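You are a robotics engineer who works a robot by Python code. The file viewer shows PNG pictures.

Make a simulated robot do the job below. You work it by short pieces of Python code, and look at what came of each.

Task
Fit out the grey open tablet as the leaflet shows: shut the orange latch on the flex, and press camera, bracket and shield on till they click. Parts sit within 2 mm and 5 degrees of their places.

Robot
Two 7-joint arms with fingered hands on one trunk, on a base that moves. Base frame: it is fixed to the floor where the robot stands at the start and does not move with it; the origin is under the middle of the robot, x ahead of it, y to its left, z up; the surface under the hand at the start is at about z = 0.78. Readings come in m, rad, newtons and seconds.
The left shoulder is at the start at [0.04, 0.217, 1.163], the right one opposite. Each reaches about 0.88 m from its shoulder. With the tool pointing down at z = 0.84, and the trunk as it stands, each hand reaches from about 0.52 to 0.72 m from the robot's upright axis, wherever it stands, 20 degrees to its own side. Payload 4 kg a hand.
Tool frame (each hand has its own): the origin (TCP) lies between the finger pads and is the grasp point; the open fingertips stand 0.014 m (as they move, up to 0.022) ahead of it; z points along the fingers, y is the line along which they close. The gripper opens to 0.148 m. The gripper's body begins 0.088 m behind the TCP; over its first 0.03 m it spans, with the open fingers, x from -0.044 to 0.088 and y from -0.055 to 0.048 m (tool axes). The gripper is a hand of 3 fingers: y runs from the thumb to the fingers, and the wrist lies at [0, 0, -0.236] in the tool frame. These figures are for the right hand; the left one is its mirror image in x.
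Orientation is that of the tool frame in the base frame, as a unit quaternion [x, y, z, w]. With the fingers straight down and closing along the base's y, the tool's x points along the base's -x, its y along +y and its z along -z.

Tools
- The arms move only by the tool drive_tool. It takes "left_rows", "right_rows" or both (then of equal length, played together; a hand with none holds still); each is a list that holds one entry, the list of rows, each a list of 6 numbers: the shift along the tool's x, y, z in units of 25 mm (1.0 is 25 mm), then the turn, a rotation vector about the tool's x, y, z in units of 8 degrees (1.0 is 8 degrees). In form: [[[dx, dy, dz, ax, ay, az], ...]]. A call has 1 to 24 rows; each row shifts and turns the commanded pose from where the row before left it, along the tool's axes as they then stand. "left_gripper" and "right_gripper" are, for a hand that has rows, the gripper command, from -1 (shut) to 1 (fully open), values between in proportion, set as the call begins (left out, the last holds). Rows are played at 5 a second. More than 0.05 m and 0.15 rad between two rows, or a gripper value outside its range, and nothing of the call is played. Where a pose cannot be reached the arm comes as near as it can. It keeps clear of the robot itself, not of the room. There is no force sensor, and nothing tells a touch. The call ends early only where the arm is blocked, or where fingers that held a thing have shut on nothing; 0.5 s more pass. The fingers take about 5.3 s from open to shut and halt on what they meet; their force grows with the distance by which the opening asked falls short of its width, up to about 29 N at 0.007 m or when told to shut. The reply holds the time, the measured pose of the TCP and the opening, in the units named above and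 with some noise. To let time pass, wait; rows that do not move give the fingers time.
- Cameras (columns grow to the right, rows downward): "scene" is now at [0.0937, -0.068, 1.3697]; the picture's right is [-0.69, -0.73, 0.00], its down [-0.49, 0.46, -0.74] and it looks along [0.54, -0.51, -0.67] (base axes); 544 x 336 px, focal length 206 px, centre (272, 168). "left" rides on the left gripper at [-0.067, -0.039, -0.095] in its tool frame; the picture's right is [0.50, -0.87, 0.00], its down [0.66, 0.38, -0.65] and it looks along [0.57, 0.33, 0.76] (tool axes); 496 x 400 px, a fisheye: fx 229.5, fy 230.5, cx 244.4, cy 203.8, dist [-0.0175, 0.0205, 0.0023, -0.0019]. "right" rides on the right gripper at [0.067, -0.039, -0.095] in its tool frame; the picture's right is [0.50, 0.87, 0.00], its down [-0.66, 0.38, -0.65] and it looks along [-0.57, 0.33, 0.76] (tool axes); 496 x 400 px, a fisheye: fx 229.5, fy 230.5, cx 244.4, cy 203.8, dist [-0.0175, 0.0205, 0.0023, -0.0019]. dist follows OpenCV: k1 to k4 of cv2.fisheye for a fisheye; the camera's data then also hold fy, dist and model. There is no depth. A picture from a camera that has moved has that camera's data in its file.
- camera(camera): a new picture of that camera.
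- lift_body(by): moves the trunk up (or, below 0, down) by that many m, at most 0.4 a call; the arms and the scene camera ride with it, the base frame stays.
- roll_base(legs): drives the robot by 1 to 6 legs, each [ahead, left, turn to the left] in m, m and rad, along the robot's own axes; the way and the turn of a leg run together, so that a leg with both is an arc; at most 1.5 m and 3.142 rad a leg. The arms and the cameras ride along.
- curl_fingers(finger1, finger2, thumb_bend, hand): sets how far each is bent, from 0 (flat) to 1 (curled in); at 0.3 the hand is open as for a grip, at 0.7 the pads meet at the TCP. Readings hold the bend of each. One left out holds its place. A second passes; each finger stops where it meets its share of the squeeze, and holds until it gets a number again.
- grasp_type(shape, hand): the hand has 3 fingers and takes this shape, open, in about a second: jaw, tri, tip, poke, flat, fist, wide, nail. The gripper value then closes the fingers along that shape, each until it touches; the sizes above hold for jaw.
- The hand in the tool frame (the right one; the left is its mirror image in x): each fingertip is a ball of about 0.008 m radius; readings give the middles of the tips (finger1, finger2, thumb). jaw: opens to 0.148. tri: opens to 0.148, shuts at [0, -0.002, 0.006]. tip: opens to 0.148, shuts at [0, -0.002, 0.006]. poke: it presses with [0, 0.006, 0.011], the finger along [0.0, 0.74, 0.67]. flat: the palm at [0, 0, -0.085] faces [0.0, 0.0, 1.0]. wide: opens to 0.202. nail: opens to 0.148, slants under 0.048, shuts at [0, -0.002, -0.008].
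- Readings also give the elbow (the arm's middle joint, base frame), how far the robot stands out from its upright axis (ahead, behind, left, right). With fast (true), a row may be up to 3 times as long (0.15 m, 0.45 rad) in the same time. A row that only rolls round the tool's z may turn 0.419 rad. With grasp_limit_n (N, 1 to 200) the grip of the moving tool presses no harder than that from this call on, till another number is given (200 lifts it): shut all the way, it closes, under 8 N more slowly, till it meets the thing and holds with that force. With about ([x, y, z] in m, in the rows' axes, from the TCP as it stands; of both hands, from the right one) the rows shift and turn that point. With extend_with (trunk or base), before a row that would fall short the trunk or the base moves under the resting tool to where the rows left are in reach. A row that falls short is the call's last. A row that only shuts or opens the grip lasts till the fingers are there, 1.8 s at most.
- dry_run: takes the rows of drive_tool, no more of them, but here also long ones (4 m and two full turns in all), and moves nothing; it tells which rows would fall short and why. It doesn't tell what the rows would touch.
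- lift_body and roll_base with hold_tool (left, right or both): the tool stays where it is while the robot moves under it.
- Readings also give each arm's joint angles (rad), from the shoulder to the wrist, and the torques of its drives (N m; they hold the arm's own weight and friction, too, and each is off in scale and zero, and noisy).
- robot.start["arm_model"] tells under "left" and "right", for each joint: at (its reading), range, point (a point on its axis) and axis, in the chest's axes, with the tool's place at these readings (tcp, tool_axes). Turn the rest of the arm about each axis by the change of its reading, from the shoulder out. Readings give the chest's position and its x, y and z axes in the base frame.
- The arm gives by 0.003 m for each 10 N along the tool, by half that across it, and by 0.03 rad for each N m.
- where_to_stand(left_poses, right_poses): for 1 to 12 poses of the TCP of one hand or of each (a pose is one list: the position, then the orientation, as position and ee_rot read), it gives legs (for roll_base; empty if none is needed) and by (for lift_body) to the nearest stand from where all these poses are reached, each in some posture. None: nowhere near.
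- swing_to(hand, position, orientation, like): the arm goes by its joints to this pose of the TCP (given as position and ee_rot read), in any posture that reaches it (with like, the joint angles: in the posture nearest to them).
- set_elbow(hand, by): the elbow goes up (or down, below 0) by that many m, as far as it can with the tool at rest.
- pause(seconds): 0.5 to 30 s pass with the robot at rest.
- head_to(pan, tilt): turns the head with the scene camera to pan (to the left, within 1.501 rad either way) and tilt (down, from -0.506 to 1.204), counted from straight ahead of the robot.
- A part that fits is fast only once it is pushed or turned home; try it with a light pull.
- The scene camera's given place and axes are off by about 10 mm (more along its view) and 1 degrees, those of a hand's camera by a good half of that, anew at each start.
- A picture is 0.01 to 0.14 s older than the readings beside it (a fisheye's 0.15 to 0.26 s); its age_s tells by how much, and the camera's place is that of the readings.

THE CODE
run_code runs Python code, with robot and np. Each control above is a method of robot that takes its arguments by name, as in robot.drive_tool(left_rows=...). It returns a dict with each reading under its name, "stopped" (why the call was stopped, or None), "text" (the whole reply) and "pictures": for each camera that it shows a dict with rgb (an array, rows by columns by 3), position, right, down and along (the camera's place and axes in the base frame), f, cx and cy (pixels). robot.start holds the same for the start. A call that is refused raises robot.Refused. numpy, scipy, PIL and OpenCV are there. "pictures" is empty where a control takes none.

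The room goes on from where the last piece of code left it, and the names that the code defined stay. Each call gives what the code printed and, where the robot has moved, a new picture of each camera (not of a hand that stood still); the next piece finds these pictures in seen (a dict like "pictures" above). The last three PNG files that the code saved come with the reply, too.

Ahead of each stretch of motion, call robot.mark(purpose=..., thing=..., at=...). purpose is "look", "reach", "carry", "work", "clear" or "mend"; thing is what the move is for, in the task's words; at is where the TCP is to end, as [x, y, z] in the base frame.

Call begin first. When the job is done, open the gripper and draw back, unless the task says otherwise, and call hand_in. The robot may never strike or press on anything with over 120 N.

Request:
begin()

```text
The code runs in /workdir/runs/start0.
time_s: 0.0
left_position: [0.4435, -0.0862, 1.0968]
left_ee_rot: [-0.001, 1.0, 0.001, -0.001]
left_opening: 0.1477
left_shape: jaw
left_bend: [0.3, 0.3, 0.3]
left_fingertips: [[-0.071, 0.0414, 0.0061], [0.071, 0.041, 0.0058], [-0.0005, -0.0815, 0.0062]]
left_joint angles: [1.988, 0.0, -1.588, 1.424, -1.805, 1.972, -0.787]
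left_joint torques: [15.4, 1.58, 6.84, -1.41, 0.08, -0.03, 0.03]
left_elbow: [0.3764, 0.186, 1.3109]
right_position: [0.3254, -0.374, 1.1165]
right_ee_rot: [0.0, 1.0, 0.001, 0.001]
right_opening: 0.1479
right_shape: jaw
right_bend: [0.3, 0.3, 0.3]
right_fingertips: [[0.0703, 0.0411, 0.0065], [-0.0714, 0.0417, 0.0058], [0.0, -0.0821, 0.0058]]
right_joint angles: [-0.019, 2.279, 0.173, 2.122, -1.353, 1.573, 1.641]
right_joint torques: [6.51, 12.01, 5.4, -3.05, -0.1, -0.02, -0.03]
right_elbow: [0.0754, -0.4892, 1.4025]
trunk travel left (down, up): [-0.334, 0.172]
robot x, y, heading: [0.0005, -0.0001, 0.001]
stands out: [0.539, 0.276, 0.276, 0.574]
chest position: [0.0045, -0.0034, 1.1619]
chest axes: [[1.0, 0.0, -0.0036], [0.0, 1.0, 0.002], [0.0036, -0.002, 1.0]]
head pan, tilt: [-0.759, 0.733]
at 0 s; pictures: scene, right, left
```

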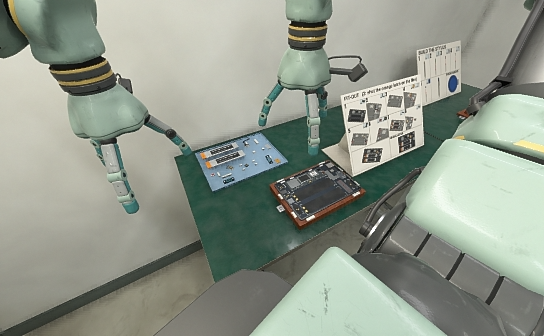

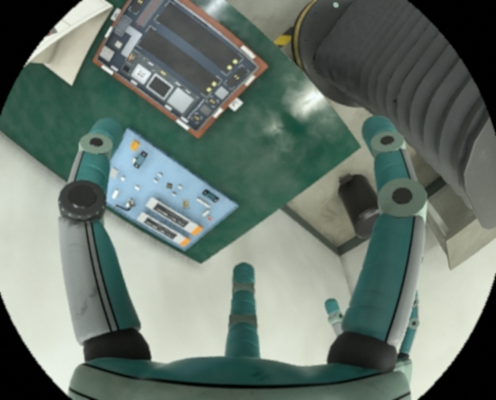

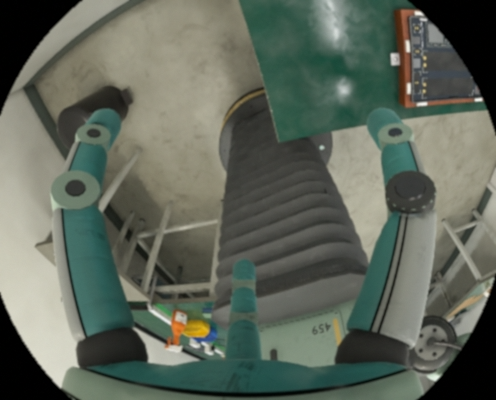

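```python
from PIL import Image
import cv2, json
print(robot.start.keys())
P=robot.start['pictures']
for k,v in P.items():
    print(k,{a:b for a,b in v.items() if a!='rgb'})
def crop(img,box,s,name):
    im=Image.fromarray(img).crop(box); im=im.resize((int(im.width*s),int(im.height*s)),Image.BICUBIC); im.save(name); 
crop(P['scene']['rgb'],(320,30,480,190),7,'a.png')
crop(P['scene']['rgb'],(180,120,380,240),6,'b.png')
crop(P['right']['rgb'],(80,0,290,270),4.5,'c.png')
print(robot.start['arm_model'])
```

```text
dict_keys(['stopped', 'text', 'time_s', 'left_position', 'left_ee_rot', 'left_opening', 'left_shape', 'left_bend', 'left_fingertips', 'left_joint angles', 'left_joint torques', 'left_elbow', 'right_position', 'right_ee_rot', 'right_opening', 'right_shape', 'right_bend', 'right_fingertips', 'right_joint angles', 'right_joint torques', 'right_elbow', 'trunk travel left (down, up)', 'robot x, y, heading', 'stands out', 'chest position', 'chest axes', 'head pan, tilt', 'pictures', 'arm_model'])
scene {'position': array([ 0.0937, -0.068 ,  1.3697]), 'right': array([-0.6882, -0.7255,  0.001 ]), 'down': array([-0.4886,  0.4624, -0.7399]), 'along': array([ 0.5363, -0.5097, -0.6727]), 'f': 205.9, 'cx': 272.0, 'cy': 168.0, 'age_s': 0.03}
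right {'position': array([ 0.2587, -0.4118,  1.2106]), 'right': array([-0.5001,  0.866 ,  0.0016]), 'down': array([0.6558, 0.3775, 0.6538]), 'along': array([ 0.5655,  0.328 , -0.7566]), 'f': 229.5, 'cx': 244.4, 'cy': 203.8, 'fy': 230.5, 'dist': array([-0.0175,  0.0205,  0.0023, -0.0019]), 'model': 'fisheye', 'age_s': 0.206}
left {'position': array([ 0.5111, -0.1254,  1.1917]), 'right': array([-4.994e-01, -8.664e-01, -6.000e-04]), 'down': array([-0.6553,  0.3773,  0.6545]), 'along': array([-0.5668,  0.3273, -0.7562]), 'f': 229.5, 'cx': 244.4, 'cy': 203.8, 'fy': 230.5, 'dist': array([-0.0175,  0.0205,  0.0023, -0.0019]), 'model': 'fisheye', 'age_s': 0.164}
{'left': {'at': [1.98863, -0.00052, -1.58738, 1.42436, -1.80432, 1.97205, -0.78732], 'range': [[-1.15192, 2.96706], [-0.40143, 2.56563], [-2.56563, 2.56563], [0.03491, 2.51327], [-2.86234, 2.86234], [-2.86234, 2.86234], [-3.00197, 3.00197]], 'point': [[0.0358, 0.1487, 0.0007], [0.0358, 0.2189, 0.0005], [0.1358, 0.2189, 0.0453], [0.3693, 0.189, 0.1495], [0.4088, 0.1054, 0.1658], [0.4351, -0.0814, 0.1746], [0.4355, -0.0816, 0.1196]], 'axis': [[0.0, -1.0, 0.002], [-0.409, 0.0018, 0.9125], [-0.9125, -0.0004, -0.409], [0.4089, 0.0148, -0.9124], [-0.1395, 0.9891, -0.0465], [0.608, 0.615, 0.5021], [-0.0062, 0.003, 1.0]], 'slides': [False, False, False, False, False, False, False], 'tcp': [0.4366, -0.0821, -0.061], 'tool_axes': [[-1.0, -0.0001, -0.0062], [-0.0001, 1.0, -0.003], [0.0062, -0.003, -1.0]]}, 'right': {'at': [-0.01868, 2.27992, 0.17191, 2.12232, -1.3528, 1.57307, 1.63974], 'range': [[-1.15192, 2.96706], [-0.40143, 2.56563], [-2.56563, 2.56563], [0.03491, 2.51327], [-2.86234, 2.86234], [-2.86234, 2.86234], [-3.00197, 3.00197]], 'point': [[0.0358, -0.1441, 0.0012], [0.0358, -0.2142, 0.0014], [0.0369, -0.2972, 0.0729], [0.069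, -0.4876, 0.2432], [0.1591, -0.4615, 0.24], [0.317, -0.3685, 0.1939], [0.3173, -0.3687, 0.1389]], 'axis': [[0.0, -1.0, 0.002], [-0.9999, 0.0, 0.015], [0.0098, -0.7577, 0.6526], [-0.1599, 0.643, 0.749], [0.8356, 0.4921, -0.2441], [-0.0563, 0.8627, -0.5026], [0.0065, -0.0024, -1.0]], 'slides': [False, False, False, False, False, False, False], 'tcp': [0.3185, -0.3691, -0.0418], 'tool_axes': [[-1.0, 0.0001, -0.0065], [0.0001, 1.0, -0.0024], [0.0065, -0.0024, -1.0]]}}
at 0 s; pictures: a.png, b.png, c.png
```

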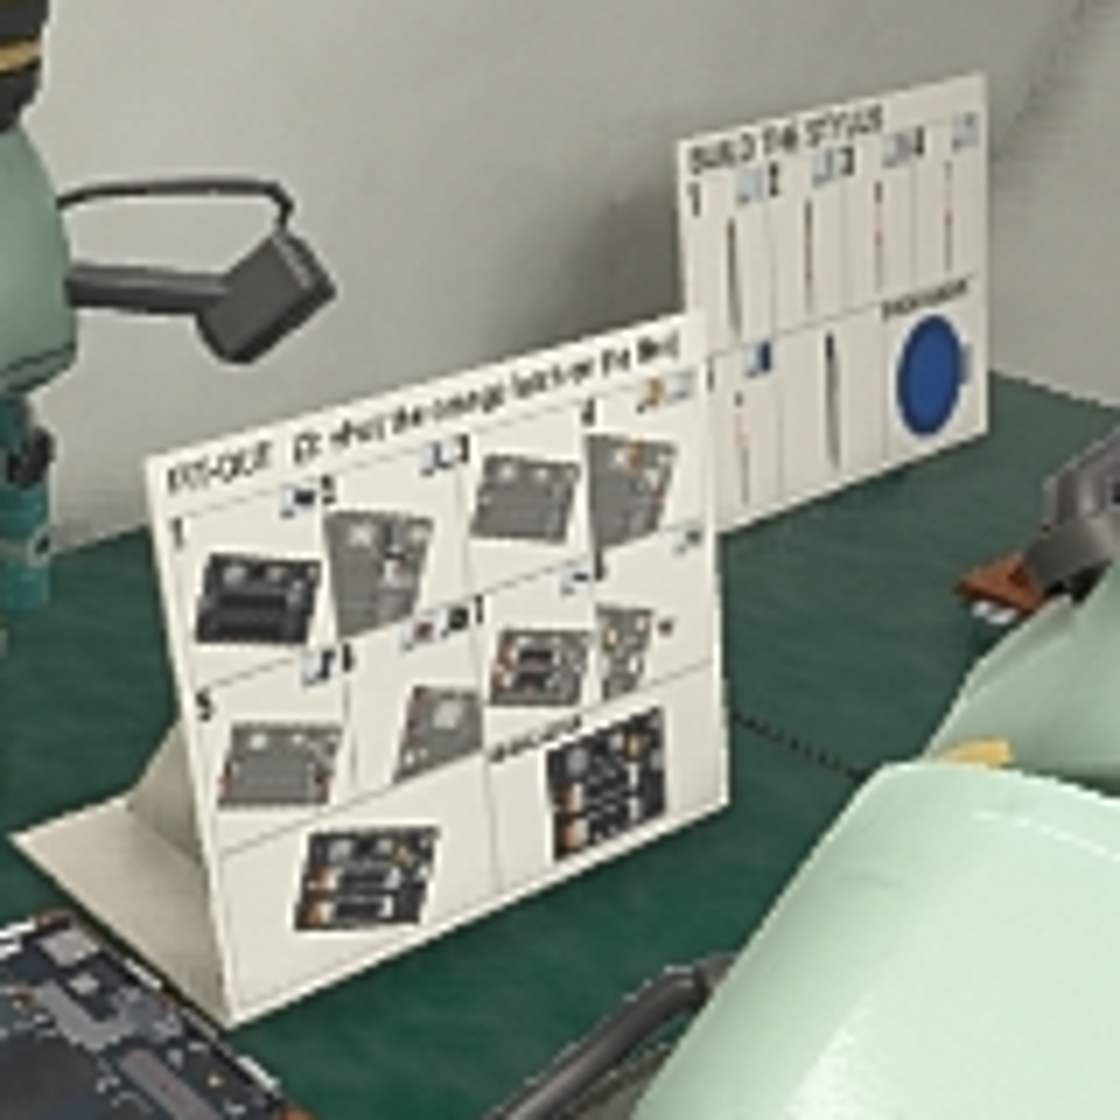

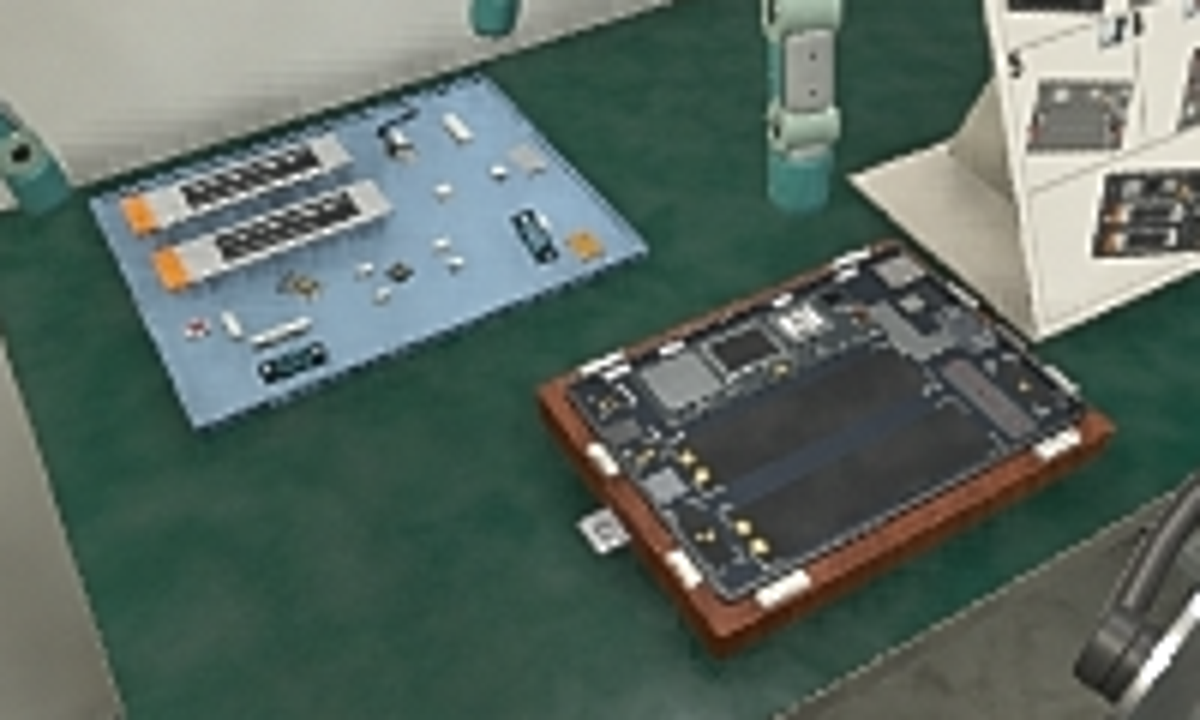

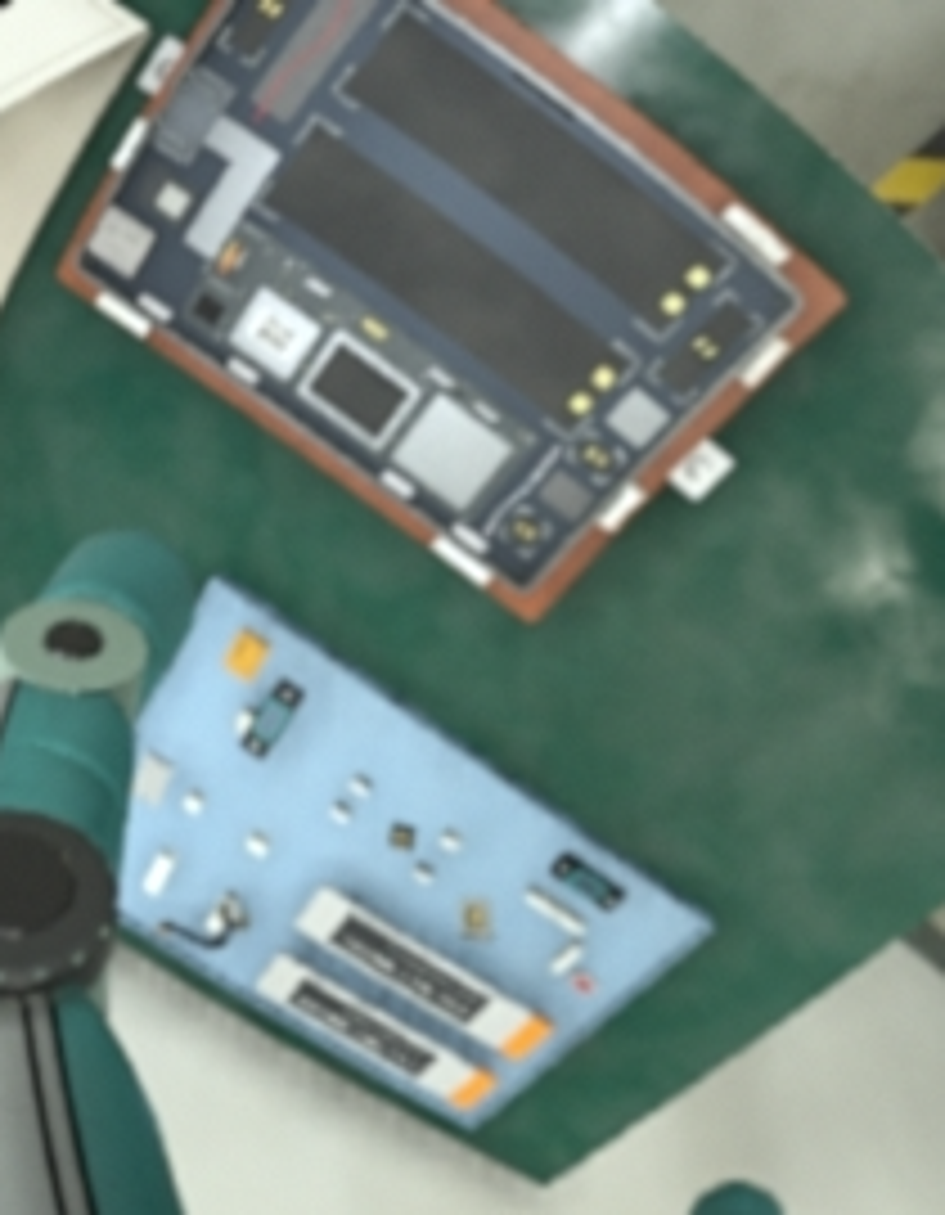

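```python
from scipy.spatial.transform import Rotation as Rot
import time
def camR(c):
    M=np.stack([c['right'],c['down'],c['along']],1).astype(float)
    u,s,vt=np.linalg.svd(M); return u@vt
def ray(c,uv):
    uv=np.atleast_2d(np.array(uv,float))
    x=(uv[:,0]-c['cx'])/c['f']; y=(uv[:,1]-c['cy'])/c.get('fy',c['f'])
    if c.get('model')=='fisheye':
        td=np.hypot(x,y); th=td.copy(); k=c['dist']
        for _ in range(12):
            f=th*(1+k[0]*th**2+k[1]*th**4+k[2]*th**6+k[3]*th**8)-td
            d=1+3*k[0]*th**2+5*k[1]*th**4+7*k[2]*th**6+9*k[3]*th**8
            th-=f/d
        s=np.sin(th)/np.maximum(td,1e-9)
        v=np.stack([x*s,y*s,np.cos(th)],1)
    else:
        v=np.stack([x,y,np.ones_like(x)],1); v/=np.linalg.norm(v,axis=1,keepdims=True)
    return v@camR(c).T
def proj(c,X):
    X=np.atleast_2d(np.array(X,float)); v=(X-c['position'])@camR(c)
    if c.get('model')=='fisheye':
        r=np.hypot(v[:,0],v[:,1]); th=np.arctan2(r,v[:,2]); k=c['dist']
        td=th*(1+k[0]*th**2+k[1]*th**4+k[2]*th**6+k[3]*th**8)
        s=td/np.maximum(r,1e-12)
        return np.stack([c['cx']+c['f']*v[:,0]*s,c['cy']+c['fy']*v[:,1]*s],1)
    return np.stack([c['cx']+c['f']*v[:,0]/v[:,2],c['cy']+c['f']*v[:,1]/v[:,2]],1)
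def onz(c,uv,z):
    d=ray(c,uv); t=(z-c['position'][2])/d[:,2]; return c['position']+d*t[:,None]
def tri(obs):
    A=np.zeros((3,3));b=np.zeros(3)
    for c,uv in obs:
        d=ray(c,uv)[0]; M=np.eye(3)-np.outer(d,d); A+=M; b+=M@c['position']
    X=np.linalg.solve(A,b)
    return X,[np.round(proj(c,X)[0]-uv,1) for c,uv in obs]
np.set_printoptions(precision=4,suppress=True,linewidth=150)
S=P['scene'];R0=P['right'];L0=P['left']
def b2s(p): return (180+p[0]/6-.5,120+p[1]/6-.5)
def a2s(p): return (320+p[0]/7-.5,30+p[1]/7-.5)
def c2r(p): return (80+p[0]/4.5-.5,p[1]/4.5-.5)
for n,s,r in [('mat1',(648,248),(215,577)),('mat2',(197,428),(714,920)),('mat3',(90,200),(470,1128)),('fix1',(540,386),(530,622)),('fix2',(722,632),(846,297)),('fix3',(893,240),(57,270))]:
    print(n,*tri([(S,b2s(s)),(R0,c2r(r))]))
for n,s in [('leafBL',(228,1026)),('leafBR',(730,803)),('foot',(12,835))]:
    print(n,onz(S,a2s(s),0.78))
for n,s in [('t1',(175,157)),('t2',(214,282)),('t3',(360,210)),('t4',(463,84))]:
    print(n,onz(S,s,0.78))
print(ray(S,[a2s((145,460)),a2s((705,310))]))
def avg(cam,n=8):
    ps=[robot.camera(camera=cam) for _ in range(n)]
    cs=[p['pictures'][cam] for p in ps]
    c=dict(cs[-1])
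    for k in ['position','right','down','along']: c[k]=np.mean([x[k] for x in cs],0)
    c['rgbf']=np.mean([x['rgb'].astype(np.float32) for x in cs],0); c['rgb']=np.clip(c['rgbf']+.5,0,255).astype(np.uint8)
    c['all']=cs; c['last']=ps[-1]
    return c
S1=avg('scene');R1=avg('right')
print(S1['last']['text'])
print([x['position'] for x in R1['all']],[x['along'] for x in R1['all']])
print(np.std([x['rgb'].astype(float) for x in R1['all']],0).mean())
crop(S1['rgb'],(335,70,435,180),10,'a.png')
```

```text
mat1 [ 0.4792 -0.5234  0.8609] [array([1.5, 1.2]), array([-0.7,  4.1])]
mat2 [ 0.5753 -0.2486  0.8178] [array([2.3, 2.7]), array([-1.4,  5.2])]
mat3 [ 0.807  -0.3027  0.8223] [array([1.5, 2.9]), array([-1.5,  4.3])]
fix1 [ 0.4464 -0.399   0.8504] [array([1.6, 1.3]), array([-0.8,  4. ])]
fix2 [ 0.2779 -0.3592  0.8395] [array([0.8, 0.3]), array([-0.2,  1.5])]
fix3 [ 0.3654 -0.6047  0.8961] [array([-0., -0.]), array([-0., -0.])]
leafBL [[ 0.3035 -0.7186  0.78  ]]
leafBR [[ 0.1796 -1.172   0.78  ]]
foot [[ 0.5016 -0.7778  0.78  ]]
t1 [[ 0.9188 -0.2473  0.78  ]]
t2 [[ 0.3441 -0.0949  0.78  ]]
t3 [[ 0.1958 -0.5877  0.78  ]]
t4 [[ 0.2487 -2.2542  0.78  ]]
[[ 0.4329 -0.8221 -0.3697]
 [ 0.2012 -0.9461 -0.2537]]
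taken
[array([ 0.2587, -0.4118,  1.2106]), array([ 0.2587, -0.4118,  1.2106]), array([ 0.2587, -0.4118,  1.2106]), array([ 0.2587, -0.4118,  1.2106]), array([ 0.2587, -0.4118,  1.2106]), array([ 0.2587, -0.4118,  1.2106]), array([ 0.2587, -0.4118,  1.2106]), array([ 0.2587, -0.4118,  1.2106])] [array([ 0.5655,  0.328 , -0.7566]), array([ 0.5655,  0.328 , -0.7566]), array([ 0.5655,  0.328 , -0.7566]), array([ 0.5655,  0.328 , -0.7566]), array([ 0.5655,  0.328 , -0.7566]), array([ 0.5655,  0.328 , -0.7566]), array([ 0.5655,  0.328 , -0.7566]), array([ 0.5655,  0.328 , -0.7566])]
4.351965664637412
at 0 s; pictures: a.png
```

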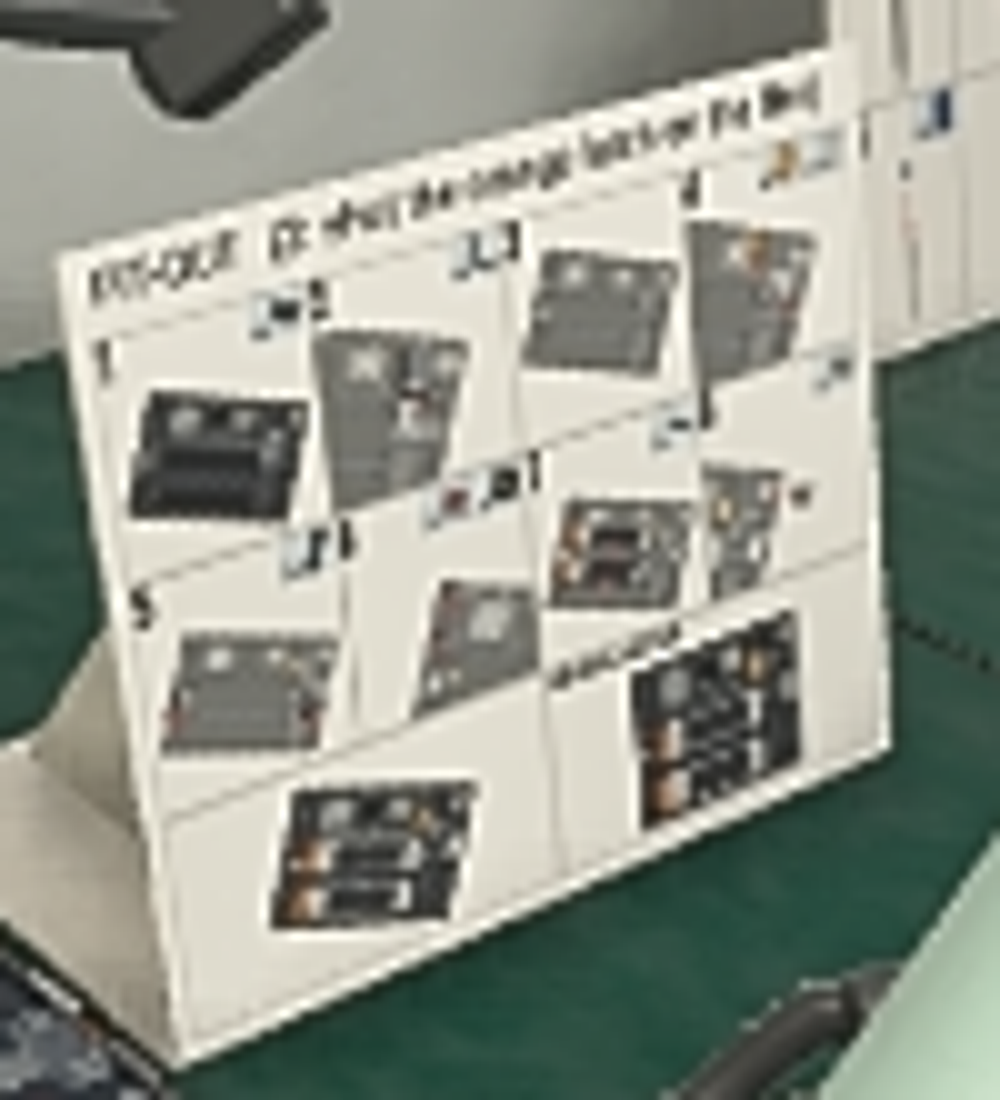

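```python
def plane_view(c,o,ex,ey,w,h,res,interp=cv2.INTER_CUBIC):
    # image with centre o, right=ex, down=ey
    W=int(w/res);H=int(h/res)
    u,v=np.meshgrid((np.arange(W)-W/2)*res,(np.arange(H)-H/2)*res)
    X=np.array(o)+u.reshape(-1,1)*np.array(ex)+v.reshape(-1,1)*np.array(ey)
    uv=proj(c,X).astype(np.float32).reshape(H,W,2)
    src=c.get('rgbf',c['rgb']).astype(np.float32)
    return np.clip(cv2.remap(src,uv[...,0],uv[...,1],interp),0,255).astype(np.uint8)
L1=avg('left')
ims=[]
for c in (S1,R1,L1):
    im=plane_view(c,(0.5,-0.5,0.78),(0,-1,0),(-1,0,0),1.0,1.0,0.001)
    for i in range(0,1000,100):
        cv2.line(im,(i,0),(i,999),(255,255,0),1);cv2.line(im,(0,i),(999,i),(255,255,0),1)
        cv2.putText(im,'y%.1f'%(-i/1000),(i+2,12),0,.4,(255,0,0));cv2.putText(im,'x%.1f'%(1-i/1000),(2,i-2),0,.4,(255,0,0))
    ims.append(im)
for n,im in zip('abc',ims): Image.fromarray(im).save(n+'.png')
```

```text
at 0 s; pictures: a.png, b.png, c.png
```

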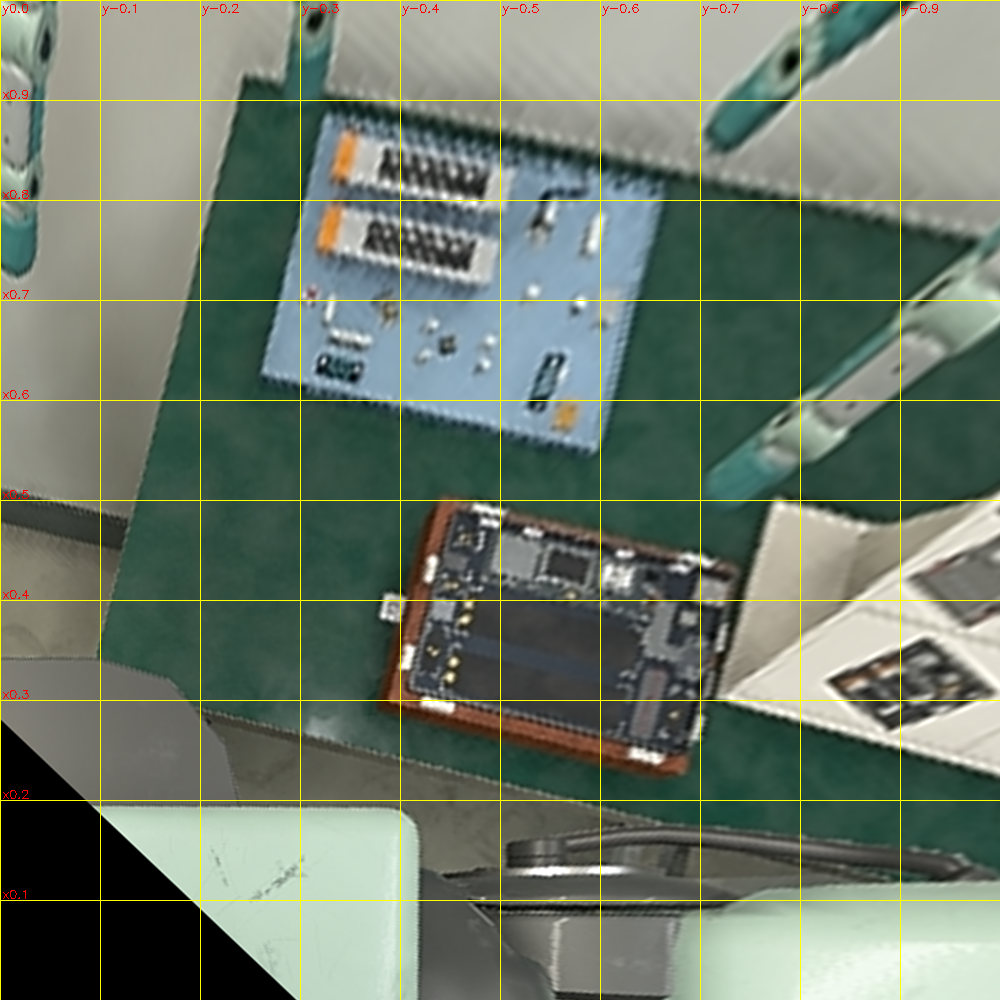

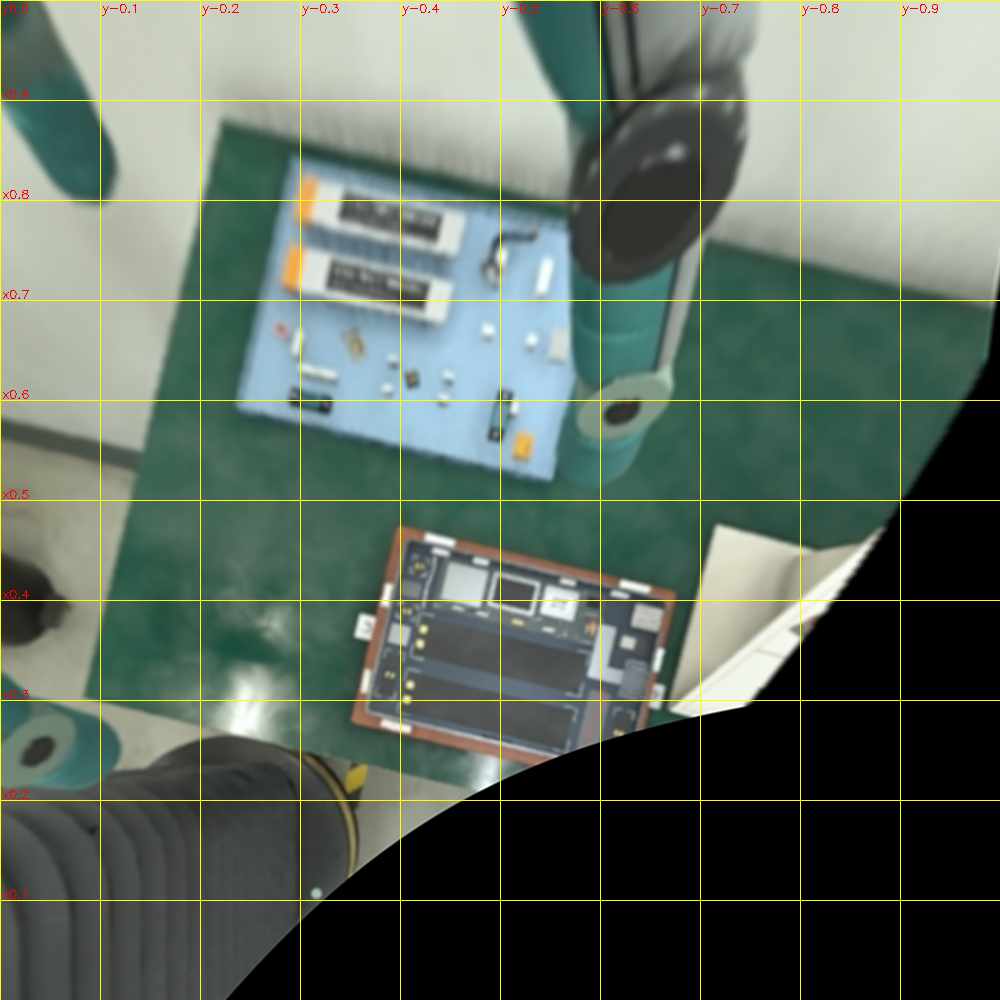

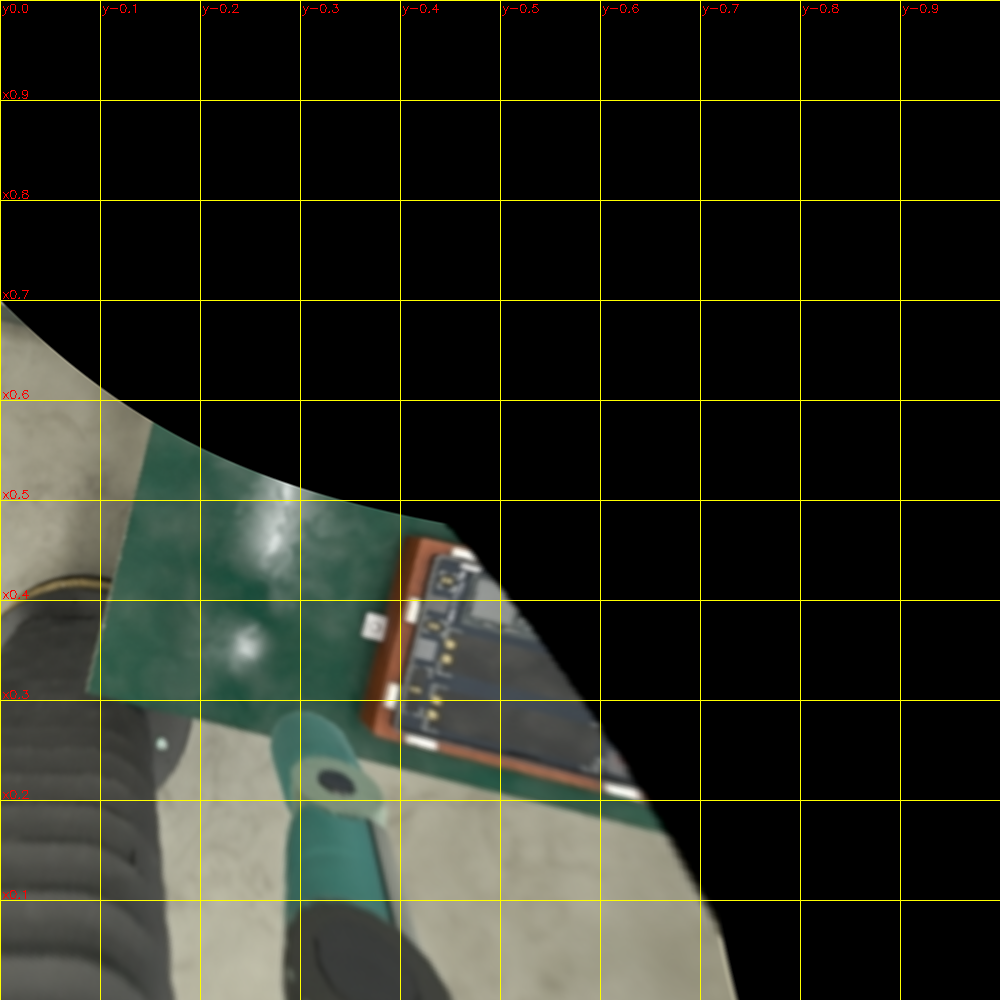

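```python
from scipy.spatial.transform import Slerp
from scipy.optimize import least_squares
TH=np.radians(-13.5)
EV=np.array([np.cos(TH),np.sin(TH),0]); EU=np.array([np.sin(TH),-np.cos(TH),0]); EZ=np.array([0,0,1.])
def W(u,v,z): return u*EU+v*EV+z*EZ
def UV(p): p=np.array(p); return np.stack([p@EU,p@EV,p@EZ],-1)
st=robot.start
cmd={h:[np.array(st[h+'_position'],float),Rot.from_quat(st[h+'_ee_rot'])] for h in ('left','right')}
last=st
# nominal camera in the tool frame
Rtc={h:cmd[h][1].as_matrix().T@camR(P[h]) for h in cmd}
ptc={h:cmd[h][1].inv().apply(P[h]['position']-cmd[h][0]) for h in cmd}
print(Rtc,ptc)
def rows_from(p,R,poses):
    rows=[]
    for q,Q in poses:
        rows.append([float(x) for x in np.r_[R.inv().apply(q-p)/0.025,(R.inv()*Q).as_rotvec()/np.radians(8)]]); p,R=q,Q
    return rows
def dry(poses,h='right'):
    r=robot.dry_run(**{h+'_rows':[rows_from(*cmd[h],poses)]}); return r['text']
def campose(pos,along,down,h='right'):
    a=np.array(along,float);a/=np.linalg.norm(a); d=np.array(down,float); d-=a*(a@d); d/=np.linalg.norm(d); r=np.cross(d,a)
    Rt=np.stack([r,d,a],1)@Rtc[h].T
    return np.array(pos)-Rt@ptc[h],Rot.from_matrix(Rt)
AM=st['arm_model']
def fk(q,h='right',chest=None):
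    m=AM[h]; R=np.eye(3); t=np.zeros(3); pts=[]
    for i in range(7):
        a=np.array(m['axis'][i]);a=a/np.linalg.norm(a); p=np.array(m['point'][i])
        pts.append(R@p+t)
        Ri=Rot.from_rotvec(a*(q[i]-m['at'][i])).as_matrix()
        t=R@(p-Ri@p)+t; R=R@Ri
    p=R@np.array(m['tcp'])+t; Rt=R@np.array(m['tool_axes']).T
    if chest is None: chest=(np.array(last['chest position']),np.array(last['chest axes']).T)
    c,C=chest
    return c+C@p,C@Rt,np.array(pts)@C.T+c
print(fk(st['right_joint angles']))
LN=W(0,-0.866,0.5); LUP=W(0,0.5,0.866); LO=W(0.584,0.438,0.78)
for name,pos,al,dn in [('A',LO+0.16*EU+0.18*LUP+0.24*LN,-LN+0.2*EU+0.28*LUP,LUP),
                       ('B',LO+0.2*EU+0.18*LUP+0.24*LN,-LN-0.2*EU+0.1*LUP,-EU+0.4*LUP),
                       ('C',LO+0.32*EU+0.2*LUP+0.17*LN,-LN-0.3*EU+0.1*LUP,-EU+0.4*LUP),
                       ('D',LO+0.12*EU+0.2*LUP+0.17*LN,-LN-0.4*EU+0.1*LUP,-EU+0.4*LUP)]:
    p,R=campose(pos,al,dn)
    tips=p+R.apply(np.array(st['right_fingertips']))
    print(name,UV(p),UV(R.apply([0,0,1])),'tips off leaflet',(tips-LO)@LN,tips[:,2],np.degrees((cmd['right'][1].inv()*R).magnitude()))
    print(dry([(p,R)]))
```

```text
{'left': array([[ 0.5011,  0.6558,  0.5646],
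       [-0.8654,  0.3799,  0.3269],
       [-0.0001, -0.6524,  0.7579]]), 'right': array([[ 0.5001, -0.6571, -0.564 ],
       [ 0.866 ,  0.3788,  0.3265],
       [-0.0009, -0.6517,  0.7585]])} {'left': array([-0.0673, -0.0391, -0.0951]), 'right': array([ 0.0665, -0.0376, -0.0943])}
(array([ 0.3231, -0.3723,  1.1183]), array([[-1.    ,  0.0008,  0.0038],
       [ 0.0008,  1.    ,  0.0004],
       [-0.0038,  0.0004, -1.    ]]), array([[ 0.0403, -0.1475,  1.1627],
       [ 0.0403, -0.2176,  1.1627],
       [ 0.0417, -0.3008,  1.234 ],
       [ 0.0744, -0.4917,  1.4036],
       [ 0.1645, -0.4655,  1.4003],
       [ 0.3222, -0.3723,  1.354 ],
       [ 0.3224, -0.3724,  1.299 ]]))
A [0.7679 0.4345 1.023 ] [ 0.1781  0.5536 -0.8135] tips off leaflet [0.1217 0.0846 0.1506] [0.9876 1.0657 1.0018] 61.87872615361088
every row is in reach
right fingertips at the last pose, as now bent (base frame): [[0.242, -0.773, 0.989], [0.309, -0.871, 1.067], [0.186, -0.902, 1.003]]
B [0.7638 0.429  1.0061] [ 0.4439  0.6842 -0.5786] tips off leaflet [0.1327 0.0768 0.1364] [0.9425 1.007  1.0583] 55.444431323353754
every row is in reach
right fingertips at the last pose, as now bent (base frame): [[0.186, -0.839, 0.944], [0.303, -0.791, 1.009], [0.236, -0.905, 1.06]]
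C [0.8727 0.4974 0.9894] [ 0.3591  0.7156 -0.5991] tips off leaflet [0.0644 0.0154 0.0628] [0.9255 0.9933 1.0386] 54.68400239350978
every row is in reach
right fingertips at the last pose, as now bent (base frame): [[0.228, -0.962, 0.927], [0.34, -0.908, 0.995], [0.282, -1.029, 1.04]]
D [0.6624 0.4944 0.9907] [ 0.2751  0.7372 -0.6172] tips off leaflet [0.0669 0.0248 0.0601] [0.9264 0.9977 1.0368] 54.22070269983042
every row is in reach
right fingertips at the last pose, as now bent (base frame): [[0.274, -0.758, 0.928], [0.382, -0.699, 0.999], [0.333, -0.826, 1.038]]
at 0 s; pictures: scene
```

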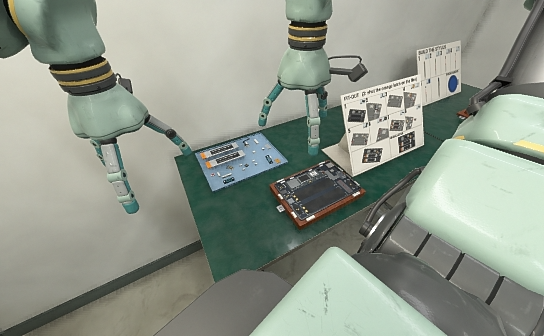

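```python
ptc={'left':np.array([-0.067,-0.039,-0.095]),'right':np.array([0.067,-0.039,-0.095])}
def cam_at(p,R,h='right'):
    c={k:v for k,v in P[h].items()}
    M=R.as_matrix()@Rtc[h]; c['position']=p+R.apply(ptc[h]); c['right'],c['down'],c['along']=M.T
    return c
out=[]
cands=[(LO+0.2*EU+0.19*LUP+0.22*LN,-LN-0.3*EU+0.1*LUP,-EU+0.4*LUP),
       (LO+0.21*EU+0.19*LUP+0.22*LN,-LN-0.0*EU+0.55*LUP,LUP),
       (LO+0.11*EU+0.2*LUP+0.17*LN,-LN-0.2*EU+0.35*LUP,-0.5*EU+LUP),
       (LO+0.32*EU+0.2*LUP+0.17*LN,-LN-0.2*EU+0.35*LUP,-0.5*EU+LUP)]
for pos,al,dn in cands:
    p,R=campose(pos,al,dn); c=cam_at(p,R); im=R1['rgb'].copy()
    for a in np.linspace(0,0.44,5):
        cv2.polylines(im,[proj(c,[LO+a*EU+b*LUP for b in np.linspace(0,.31,20)]).astype(np.int32)],False,(255,0,0))
    for b in (0,0.1,0.195,0.29,0.31):
        cv2.polylines(im,[proj(c,[LO+a*EU+b*LUP for a in np.linspace(0,.44,20)]).astype(np.int32)],False,(255,0,0))
    out.append(im)
    tips=p+R.apply(np.array(st['right_fingertips']))
    print(UV(p),(tips-LO)@LN,dry([(p,R)])[:60])
Image.fromarray(np.vstack([np.hstack(out[:2]),np.hstack(out[2:])])).save('a.png')
```

```text
[0.7516 0.4497 1.0046] [0.1133 0.0644 0.1117] every row is in reach
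right fingertips at the last pose, as 
[0.7938 0.465  1.0489] [0.113  0.0884 0.1139] every row is in reach
right fingertips at the last pose, as 
[0.6724 0.5088 1.0129] [0.0635 0.0231 0.0613] every row is in reach
right fingertips at the last pose, as 
[0.8824 0.5088 1.0129] [0.0635 0.0231 0.0613] right hand would fall short: row 1 (row 1: the arm is stretc
at 0 s; pictures: scene, a.png
```

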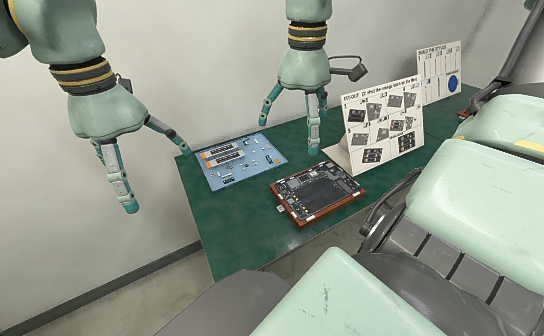

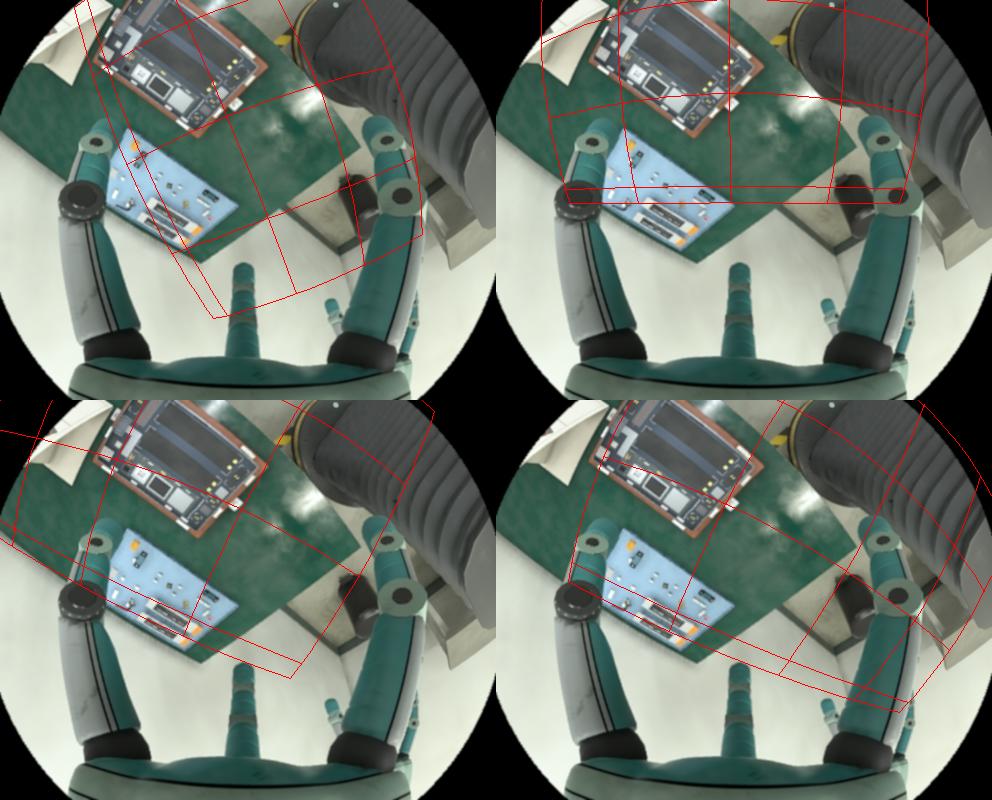

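```python
from scipy.interpolate import PchipInterpolator
LOG=[]
def plan(way,h='right',v=0.2,w=0.65,nmin=1,start=None):
    p0,R0_=start or cmd[h]
    ps=[p0]+[np.array(a,float) for a,b in way]; Rs=[R0_]
    for a,b in way: Rs.append(b if b is not None else Rs[-1])
    T=[0]
    for i in range(len(way)):
        T.append(T[-1]+max(np.linalg.norm(ps[i+1]-ps[i])/v,(Rs[i].inv()*Rs[i+1]).magnitude()/w,1e-4))
    T=np.array(T); f=PchipInterpolator(T,np.array(ps)); sl=Slerp(T,Rot.concatenate(Rs))
    n=max(nmin,int(np.ceil(T[-1]/0.2)))
    while True:
        wts=np.ones(n)
        if n>=3: wts[0]=.55; wts[-1]=.45
        if n>=6: wts[0]=.4; wts[1]=.8; wts[-2]=.7; wts[-1]=.3
        s=np.minimum(np.cumsum(wts)/wts.sum()*T[-1],T[-1])
        poses=[(f(t),sl(t)) for t in s]
        rw=np.array(rows_from(p0,R0_,poses))
        if np.linalg.norm(rw[:,:3],axis=1).max()*0.025<=min(0.049,v*0.2*1.2) and np.linalg.norm(rw[:,3:],axis=1).max()*np.radians(8)<=0.148: return poses
        n+=1
def toolpose(c,h='right'):
    R=Rot.from_matrix(camR(c)@Rtc[h].T); return c['position']-R.apply(ptc[h]),R
def play(poses,h='right',grip=None,quiet=False,**kw):
    global last
    for i in range(0,len(poses),24):
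        ch=poses[i:i+24]
        a={h+'_rows':[rows_from(*cmd[h],ch)]}; a.update(kw)
        if grip is not None and i==0: a[h+'_gripper']=float(grip)
        r=robot.drive_tool(**a); last=r; cmd[h]=[np.array(ch[-1][0]),ch[-1][1]]; LOG.append((h,list(cmd[h]),r))
        if r['stopped']: print('STOPPED',r['stopped'],r['text']); break
    if not quiet: report(h)
    return r
def report(h='right'):
    r=last
    e=UV(np.array(r[h+'_position'])-cmd[h][0])*1000; er=np.degrees(UV((Rot.from_quat(r[h+'_ee_rot'])*cmd[h][1].inv()).as_rotvec()))
    print('t',r['time_s'],'cmd',UV(cmd[h][0]),'err mm',e.round(1),'deg',er.round(2),'open',r[h+'_opening'],'q',r[h+'_joint angles'])
def go(way,h='right',v=0.2,w=0.65,nmin=1,**kw): return play(plan(way,h,v,w,nmin),h,**kw)
def mark(p,t,at): robot.mark(purpose=p,thing=t,at=[float(x) for x in at])
pA=campose(LO+0.12*EU+0.15*LUP+0.21*LN,-LN-0.25*EU+0.3*LUP,-0.8*EU+LUP)
print((pA[0]+pA[1].apply(np.array(st['right_fingertips']))-LO)@LN)
ps=plan([pA]); print(len(ps),dry(ps))
mark('look','leaflet',pA[0])
r=play(ps); print(r['text'])
A1=avg('right',16); SA=avg('scene',4)
print(toolpose(A1)[0]-cmd['right'][0])
Image.fromarray(plane_view(A1,LO+0.22*EU+0.16*LUP,EU,-LUP,0.52,0.4,0.0004)).save('a.png')
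```

```text
[0.1024 0.0618 0.1023]
11 every row is in reach
right fingertips at the last pose, as now bent (base frame): [[0.239, -0.722, 0.925], [0.343, -0.729, 1.021], [0.257, -0.84, 1.001]]
t 3.4 cmd [0.6771 0.4469 0.9848] err mm [-2.6 -0.4  3.2] deg [-0.15 -0.01 -0.09] open 0.1479 q [1.112, 2.115, -1.464, 1.744, -1.738, 0.541, 1.393]
time_s: 3.4
left_position: [0.4434, -0.086, 1.0966]
left_ee_rot: [-0.001, 1.0, 0.001, -0.001]
left_opening: 0.1477
left_shape: jaw
left_bend: [0.3, 0.3, 0.3]
left_fingertips: [[-0.071, 0.0414, 0.0061], [0.071, 0.041, 0.0058], [-0.0005, -0.0815, 0.0062]]
left_joint angles: [1.988, 0.002, -1.588, 1.422, -1.805, 1.972, -0.791]
left_joint torques: [15.74, 1.4, 6.96, -1.3, 0.09, -0.04, 0.01]
left_elbow: [0.3758, 0.1851, 1.3101]
right_position: [0.2767, -0.7601, 0.988]
right_ee_rot: [0.09, 0.918, -0.16, 0.352]
right_opening: 0.1479
right_shape: jaw
right_bend: [0.3, 0.3, 0.3]
right_fingertips: [[0.0703, 0.0411, 0.0065], [-0.0714, 0.0417, 0.0058], [0.0, -0.0821, 0.0058]]
right_joint angles: [1.112, 2.115, -1.464, 1.744, -1.738, 0.541, 1.393]
right_joint torques: [-2.06, 9.62, 7.88, -0.79, -0.3, -0.64, -0.05]
right_elbow: [-0.1045, -0.5444, 1.2374]
right joints allow a turn about the tool's z of: [1.745, -4.363]
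trunk travel left (down, up): [-0.334, 0.172]
robot x, y, heading: [0.0005, -0.0001, 0.001]
stands out: [0.539, 0.276, 0.276, 0.85]
chest position: [0.0029, -0.0035, 1.1612]
chest axes: [[1.0, 0.0, -0.0027], [0.0, 1.0, 0.0028], [0.0027, -0.0028, 1.0]]
head pan, tilt: [-0.759, 0.733]
[0.0007 0.0042 0.0016]
at 3 s; pictures: scene, right, a.png
```

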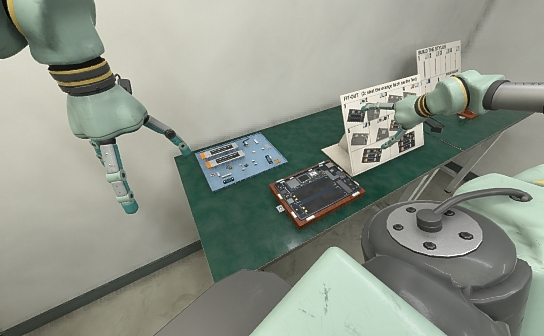

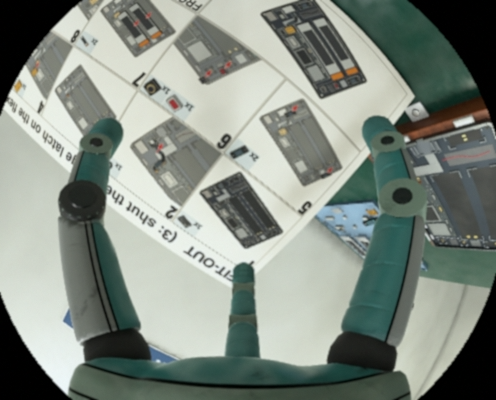

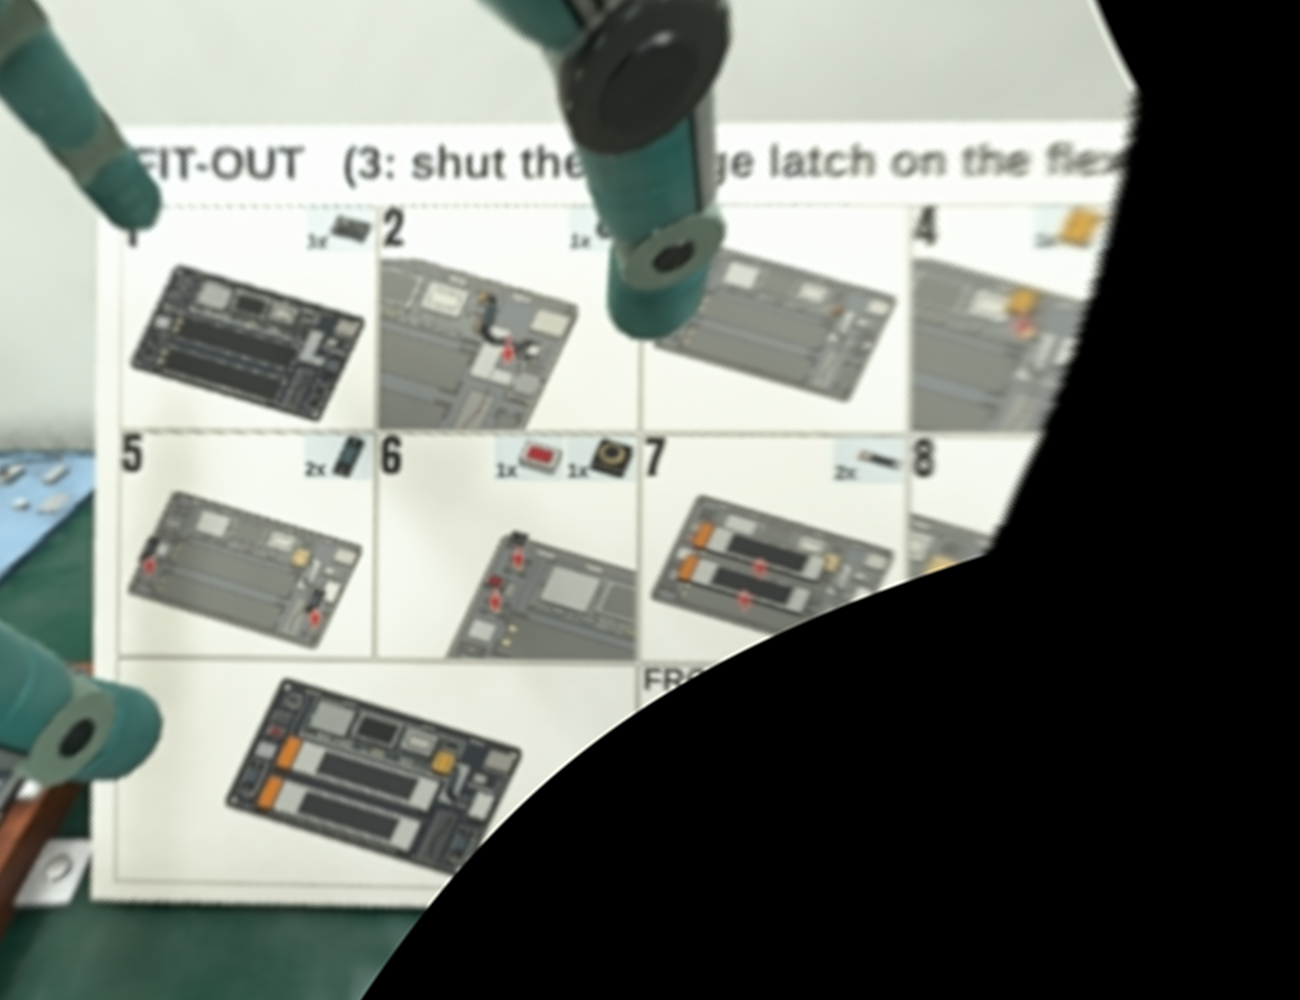

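```python
def sharpen(c,sig=1.0,k=0.004):
    im=c['rgbf']; pad=16
    x=np.pad(im,((pad,pad),(pad,pad),(0,0)),mode='reflect')
    fy=np.fft.fftfreq(x.shape[0])[:,None]; fx=np.fft.rfftfreq(x.shape[1])[None]
    H=np.exp(-2*np.pi**2*sig**2*(fx**2+fy**2)); G=H*(1+k)/(H*H+k)
    y=np.stack([np.fft.irfft2(np.fft.rfft2(x[...,i])*G,s=x.shape[:2]) for i in range(3)],-1)[pad:-pad,pad:-pad]
    d=dict(c); d['rgbf']=y.astype(np.float32); d['rgb']=np.clip(y,0,255).astype(np.uint8); return d
A1s=sharpen(A1,0.9,0.01)
Image.fromarray(plane_view(A1s,LO+0.11*EU+0.19*LUP,EU,-LUP,0.23,0.19,0.00017,cv2.INTER_LANCZOS4)).save('a.png')
Image.fromarray(plane_view(A1s,LO+0.12*EU+0.05*LUP,EU,-LUP,0.16,0.1,0.00013,cv2.INTER_LANCZOS4)).save('b.png')
out=[]
cands=[(LO+0.33*EU+0.14*LUP+0.17*LN,-LN-0.2*EU+0.05*LUP,-EU+0.3*LUP),
       (LO+0.33*EU+0.13*LUP+0.16*LN,-LN-0.3*EU+0.0*LUP,-EU+0.0*LUP),
       (LO+0.34*EU+0.19*LUP+0.165*LN,-LN-0.35*EU+0.15*LUP,-EU+0.4*LUP),
       (LO+0.31*EU+0.10*LUP+0.15*LN,-LN-0.45*EU+0.1*LUP,-EU+0.6*LUP)]
for pos,al,dn in cands:
    p,R=campose(pos,al,dn); c=cam_at(p,R); im=R1['rgb'].copy()
    for a in np.linspace(0.008,0.43,5):
        cv2.polylines(im,[proj(c,[LO+a*EU+b*LUP for b in np.linspace(0,.31,20)]).astype(np.int32)],False,(255,0,0))
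    for b in (0.005,0.096,0.187,0.278,0.31):
        cv2.polylines(im,[proj(c,[LO+a*EU+b*LUP for a in np.linspace(0,.44,20)]).astype(np.int32)],False,(255,0,0))
    out.append(im)
    tips=p+R.apply(np.array(st['right_fingertips']))
    print(UV(p),(tips-LO)@LN,tips[:,2],dry([(p,R)])[:160])
Image.fromarray(np.vstack([np.hstack(out[:2]),np.hstack(out[2:])])).save('c.png')
print(tri([(A1,(414,95)),(R1,(71,86))]),LO)
```

```text
[0.8929 0.4678 0.9302] [0.0638 0.0041 0.0635] [0.8693 0.9242 0.9868] every row is in reach
right fingertips at the last pose, as now bent (base frame): [[0.191, -0.98, 0.871], [0.309, -0.923, 0.926], [0.248, -1.036, 0.989]]
[0.8818 0.4668 0.9133] [0.0521 0.0028 0.0531] [0.8572 0.8935 0.9806] every row is in reach
right fingertips at the last pose, as now bent (base frame): [[0.194, -0.993, 0.859], [0.297, -0.902, 0.896], [0.263, -1.01, 0.982]]
[0.8865 0.4982 0.983 ] [0.0562 0.0158 0.0585] [0.9166 0.9906 1.0317] right hand would fall short: row 1 (row 1: the arm is stretched; short by 0.007 m and 0.017 rad; no clear posture reaches the last pose from here; it does with 
[0.8462 0.4602 0.8934] [0.0533 0.0078 0.0339] [0.832  0.9095 0.9264] every row is in reach
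right fingertips at the last pose, as now bent (base frame): [[0.196, -0.916, 0.834], [0.308, -0.873, 0.911], [0.255, -1.004, 0.928]]
(array([ 0.3705, -0.6663,  0.807 ]), [array([-43.3,  45.6]), array([ 21.7, -39.8])]) [ 0.2896 -0.6701  0.78  ]
at 3 s; pictures: scene, a.png, b.png, c.png
```

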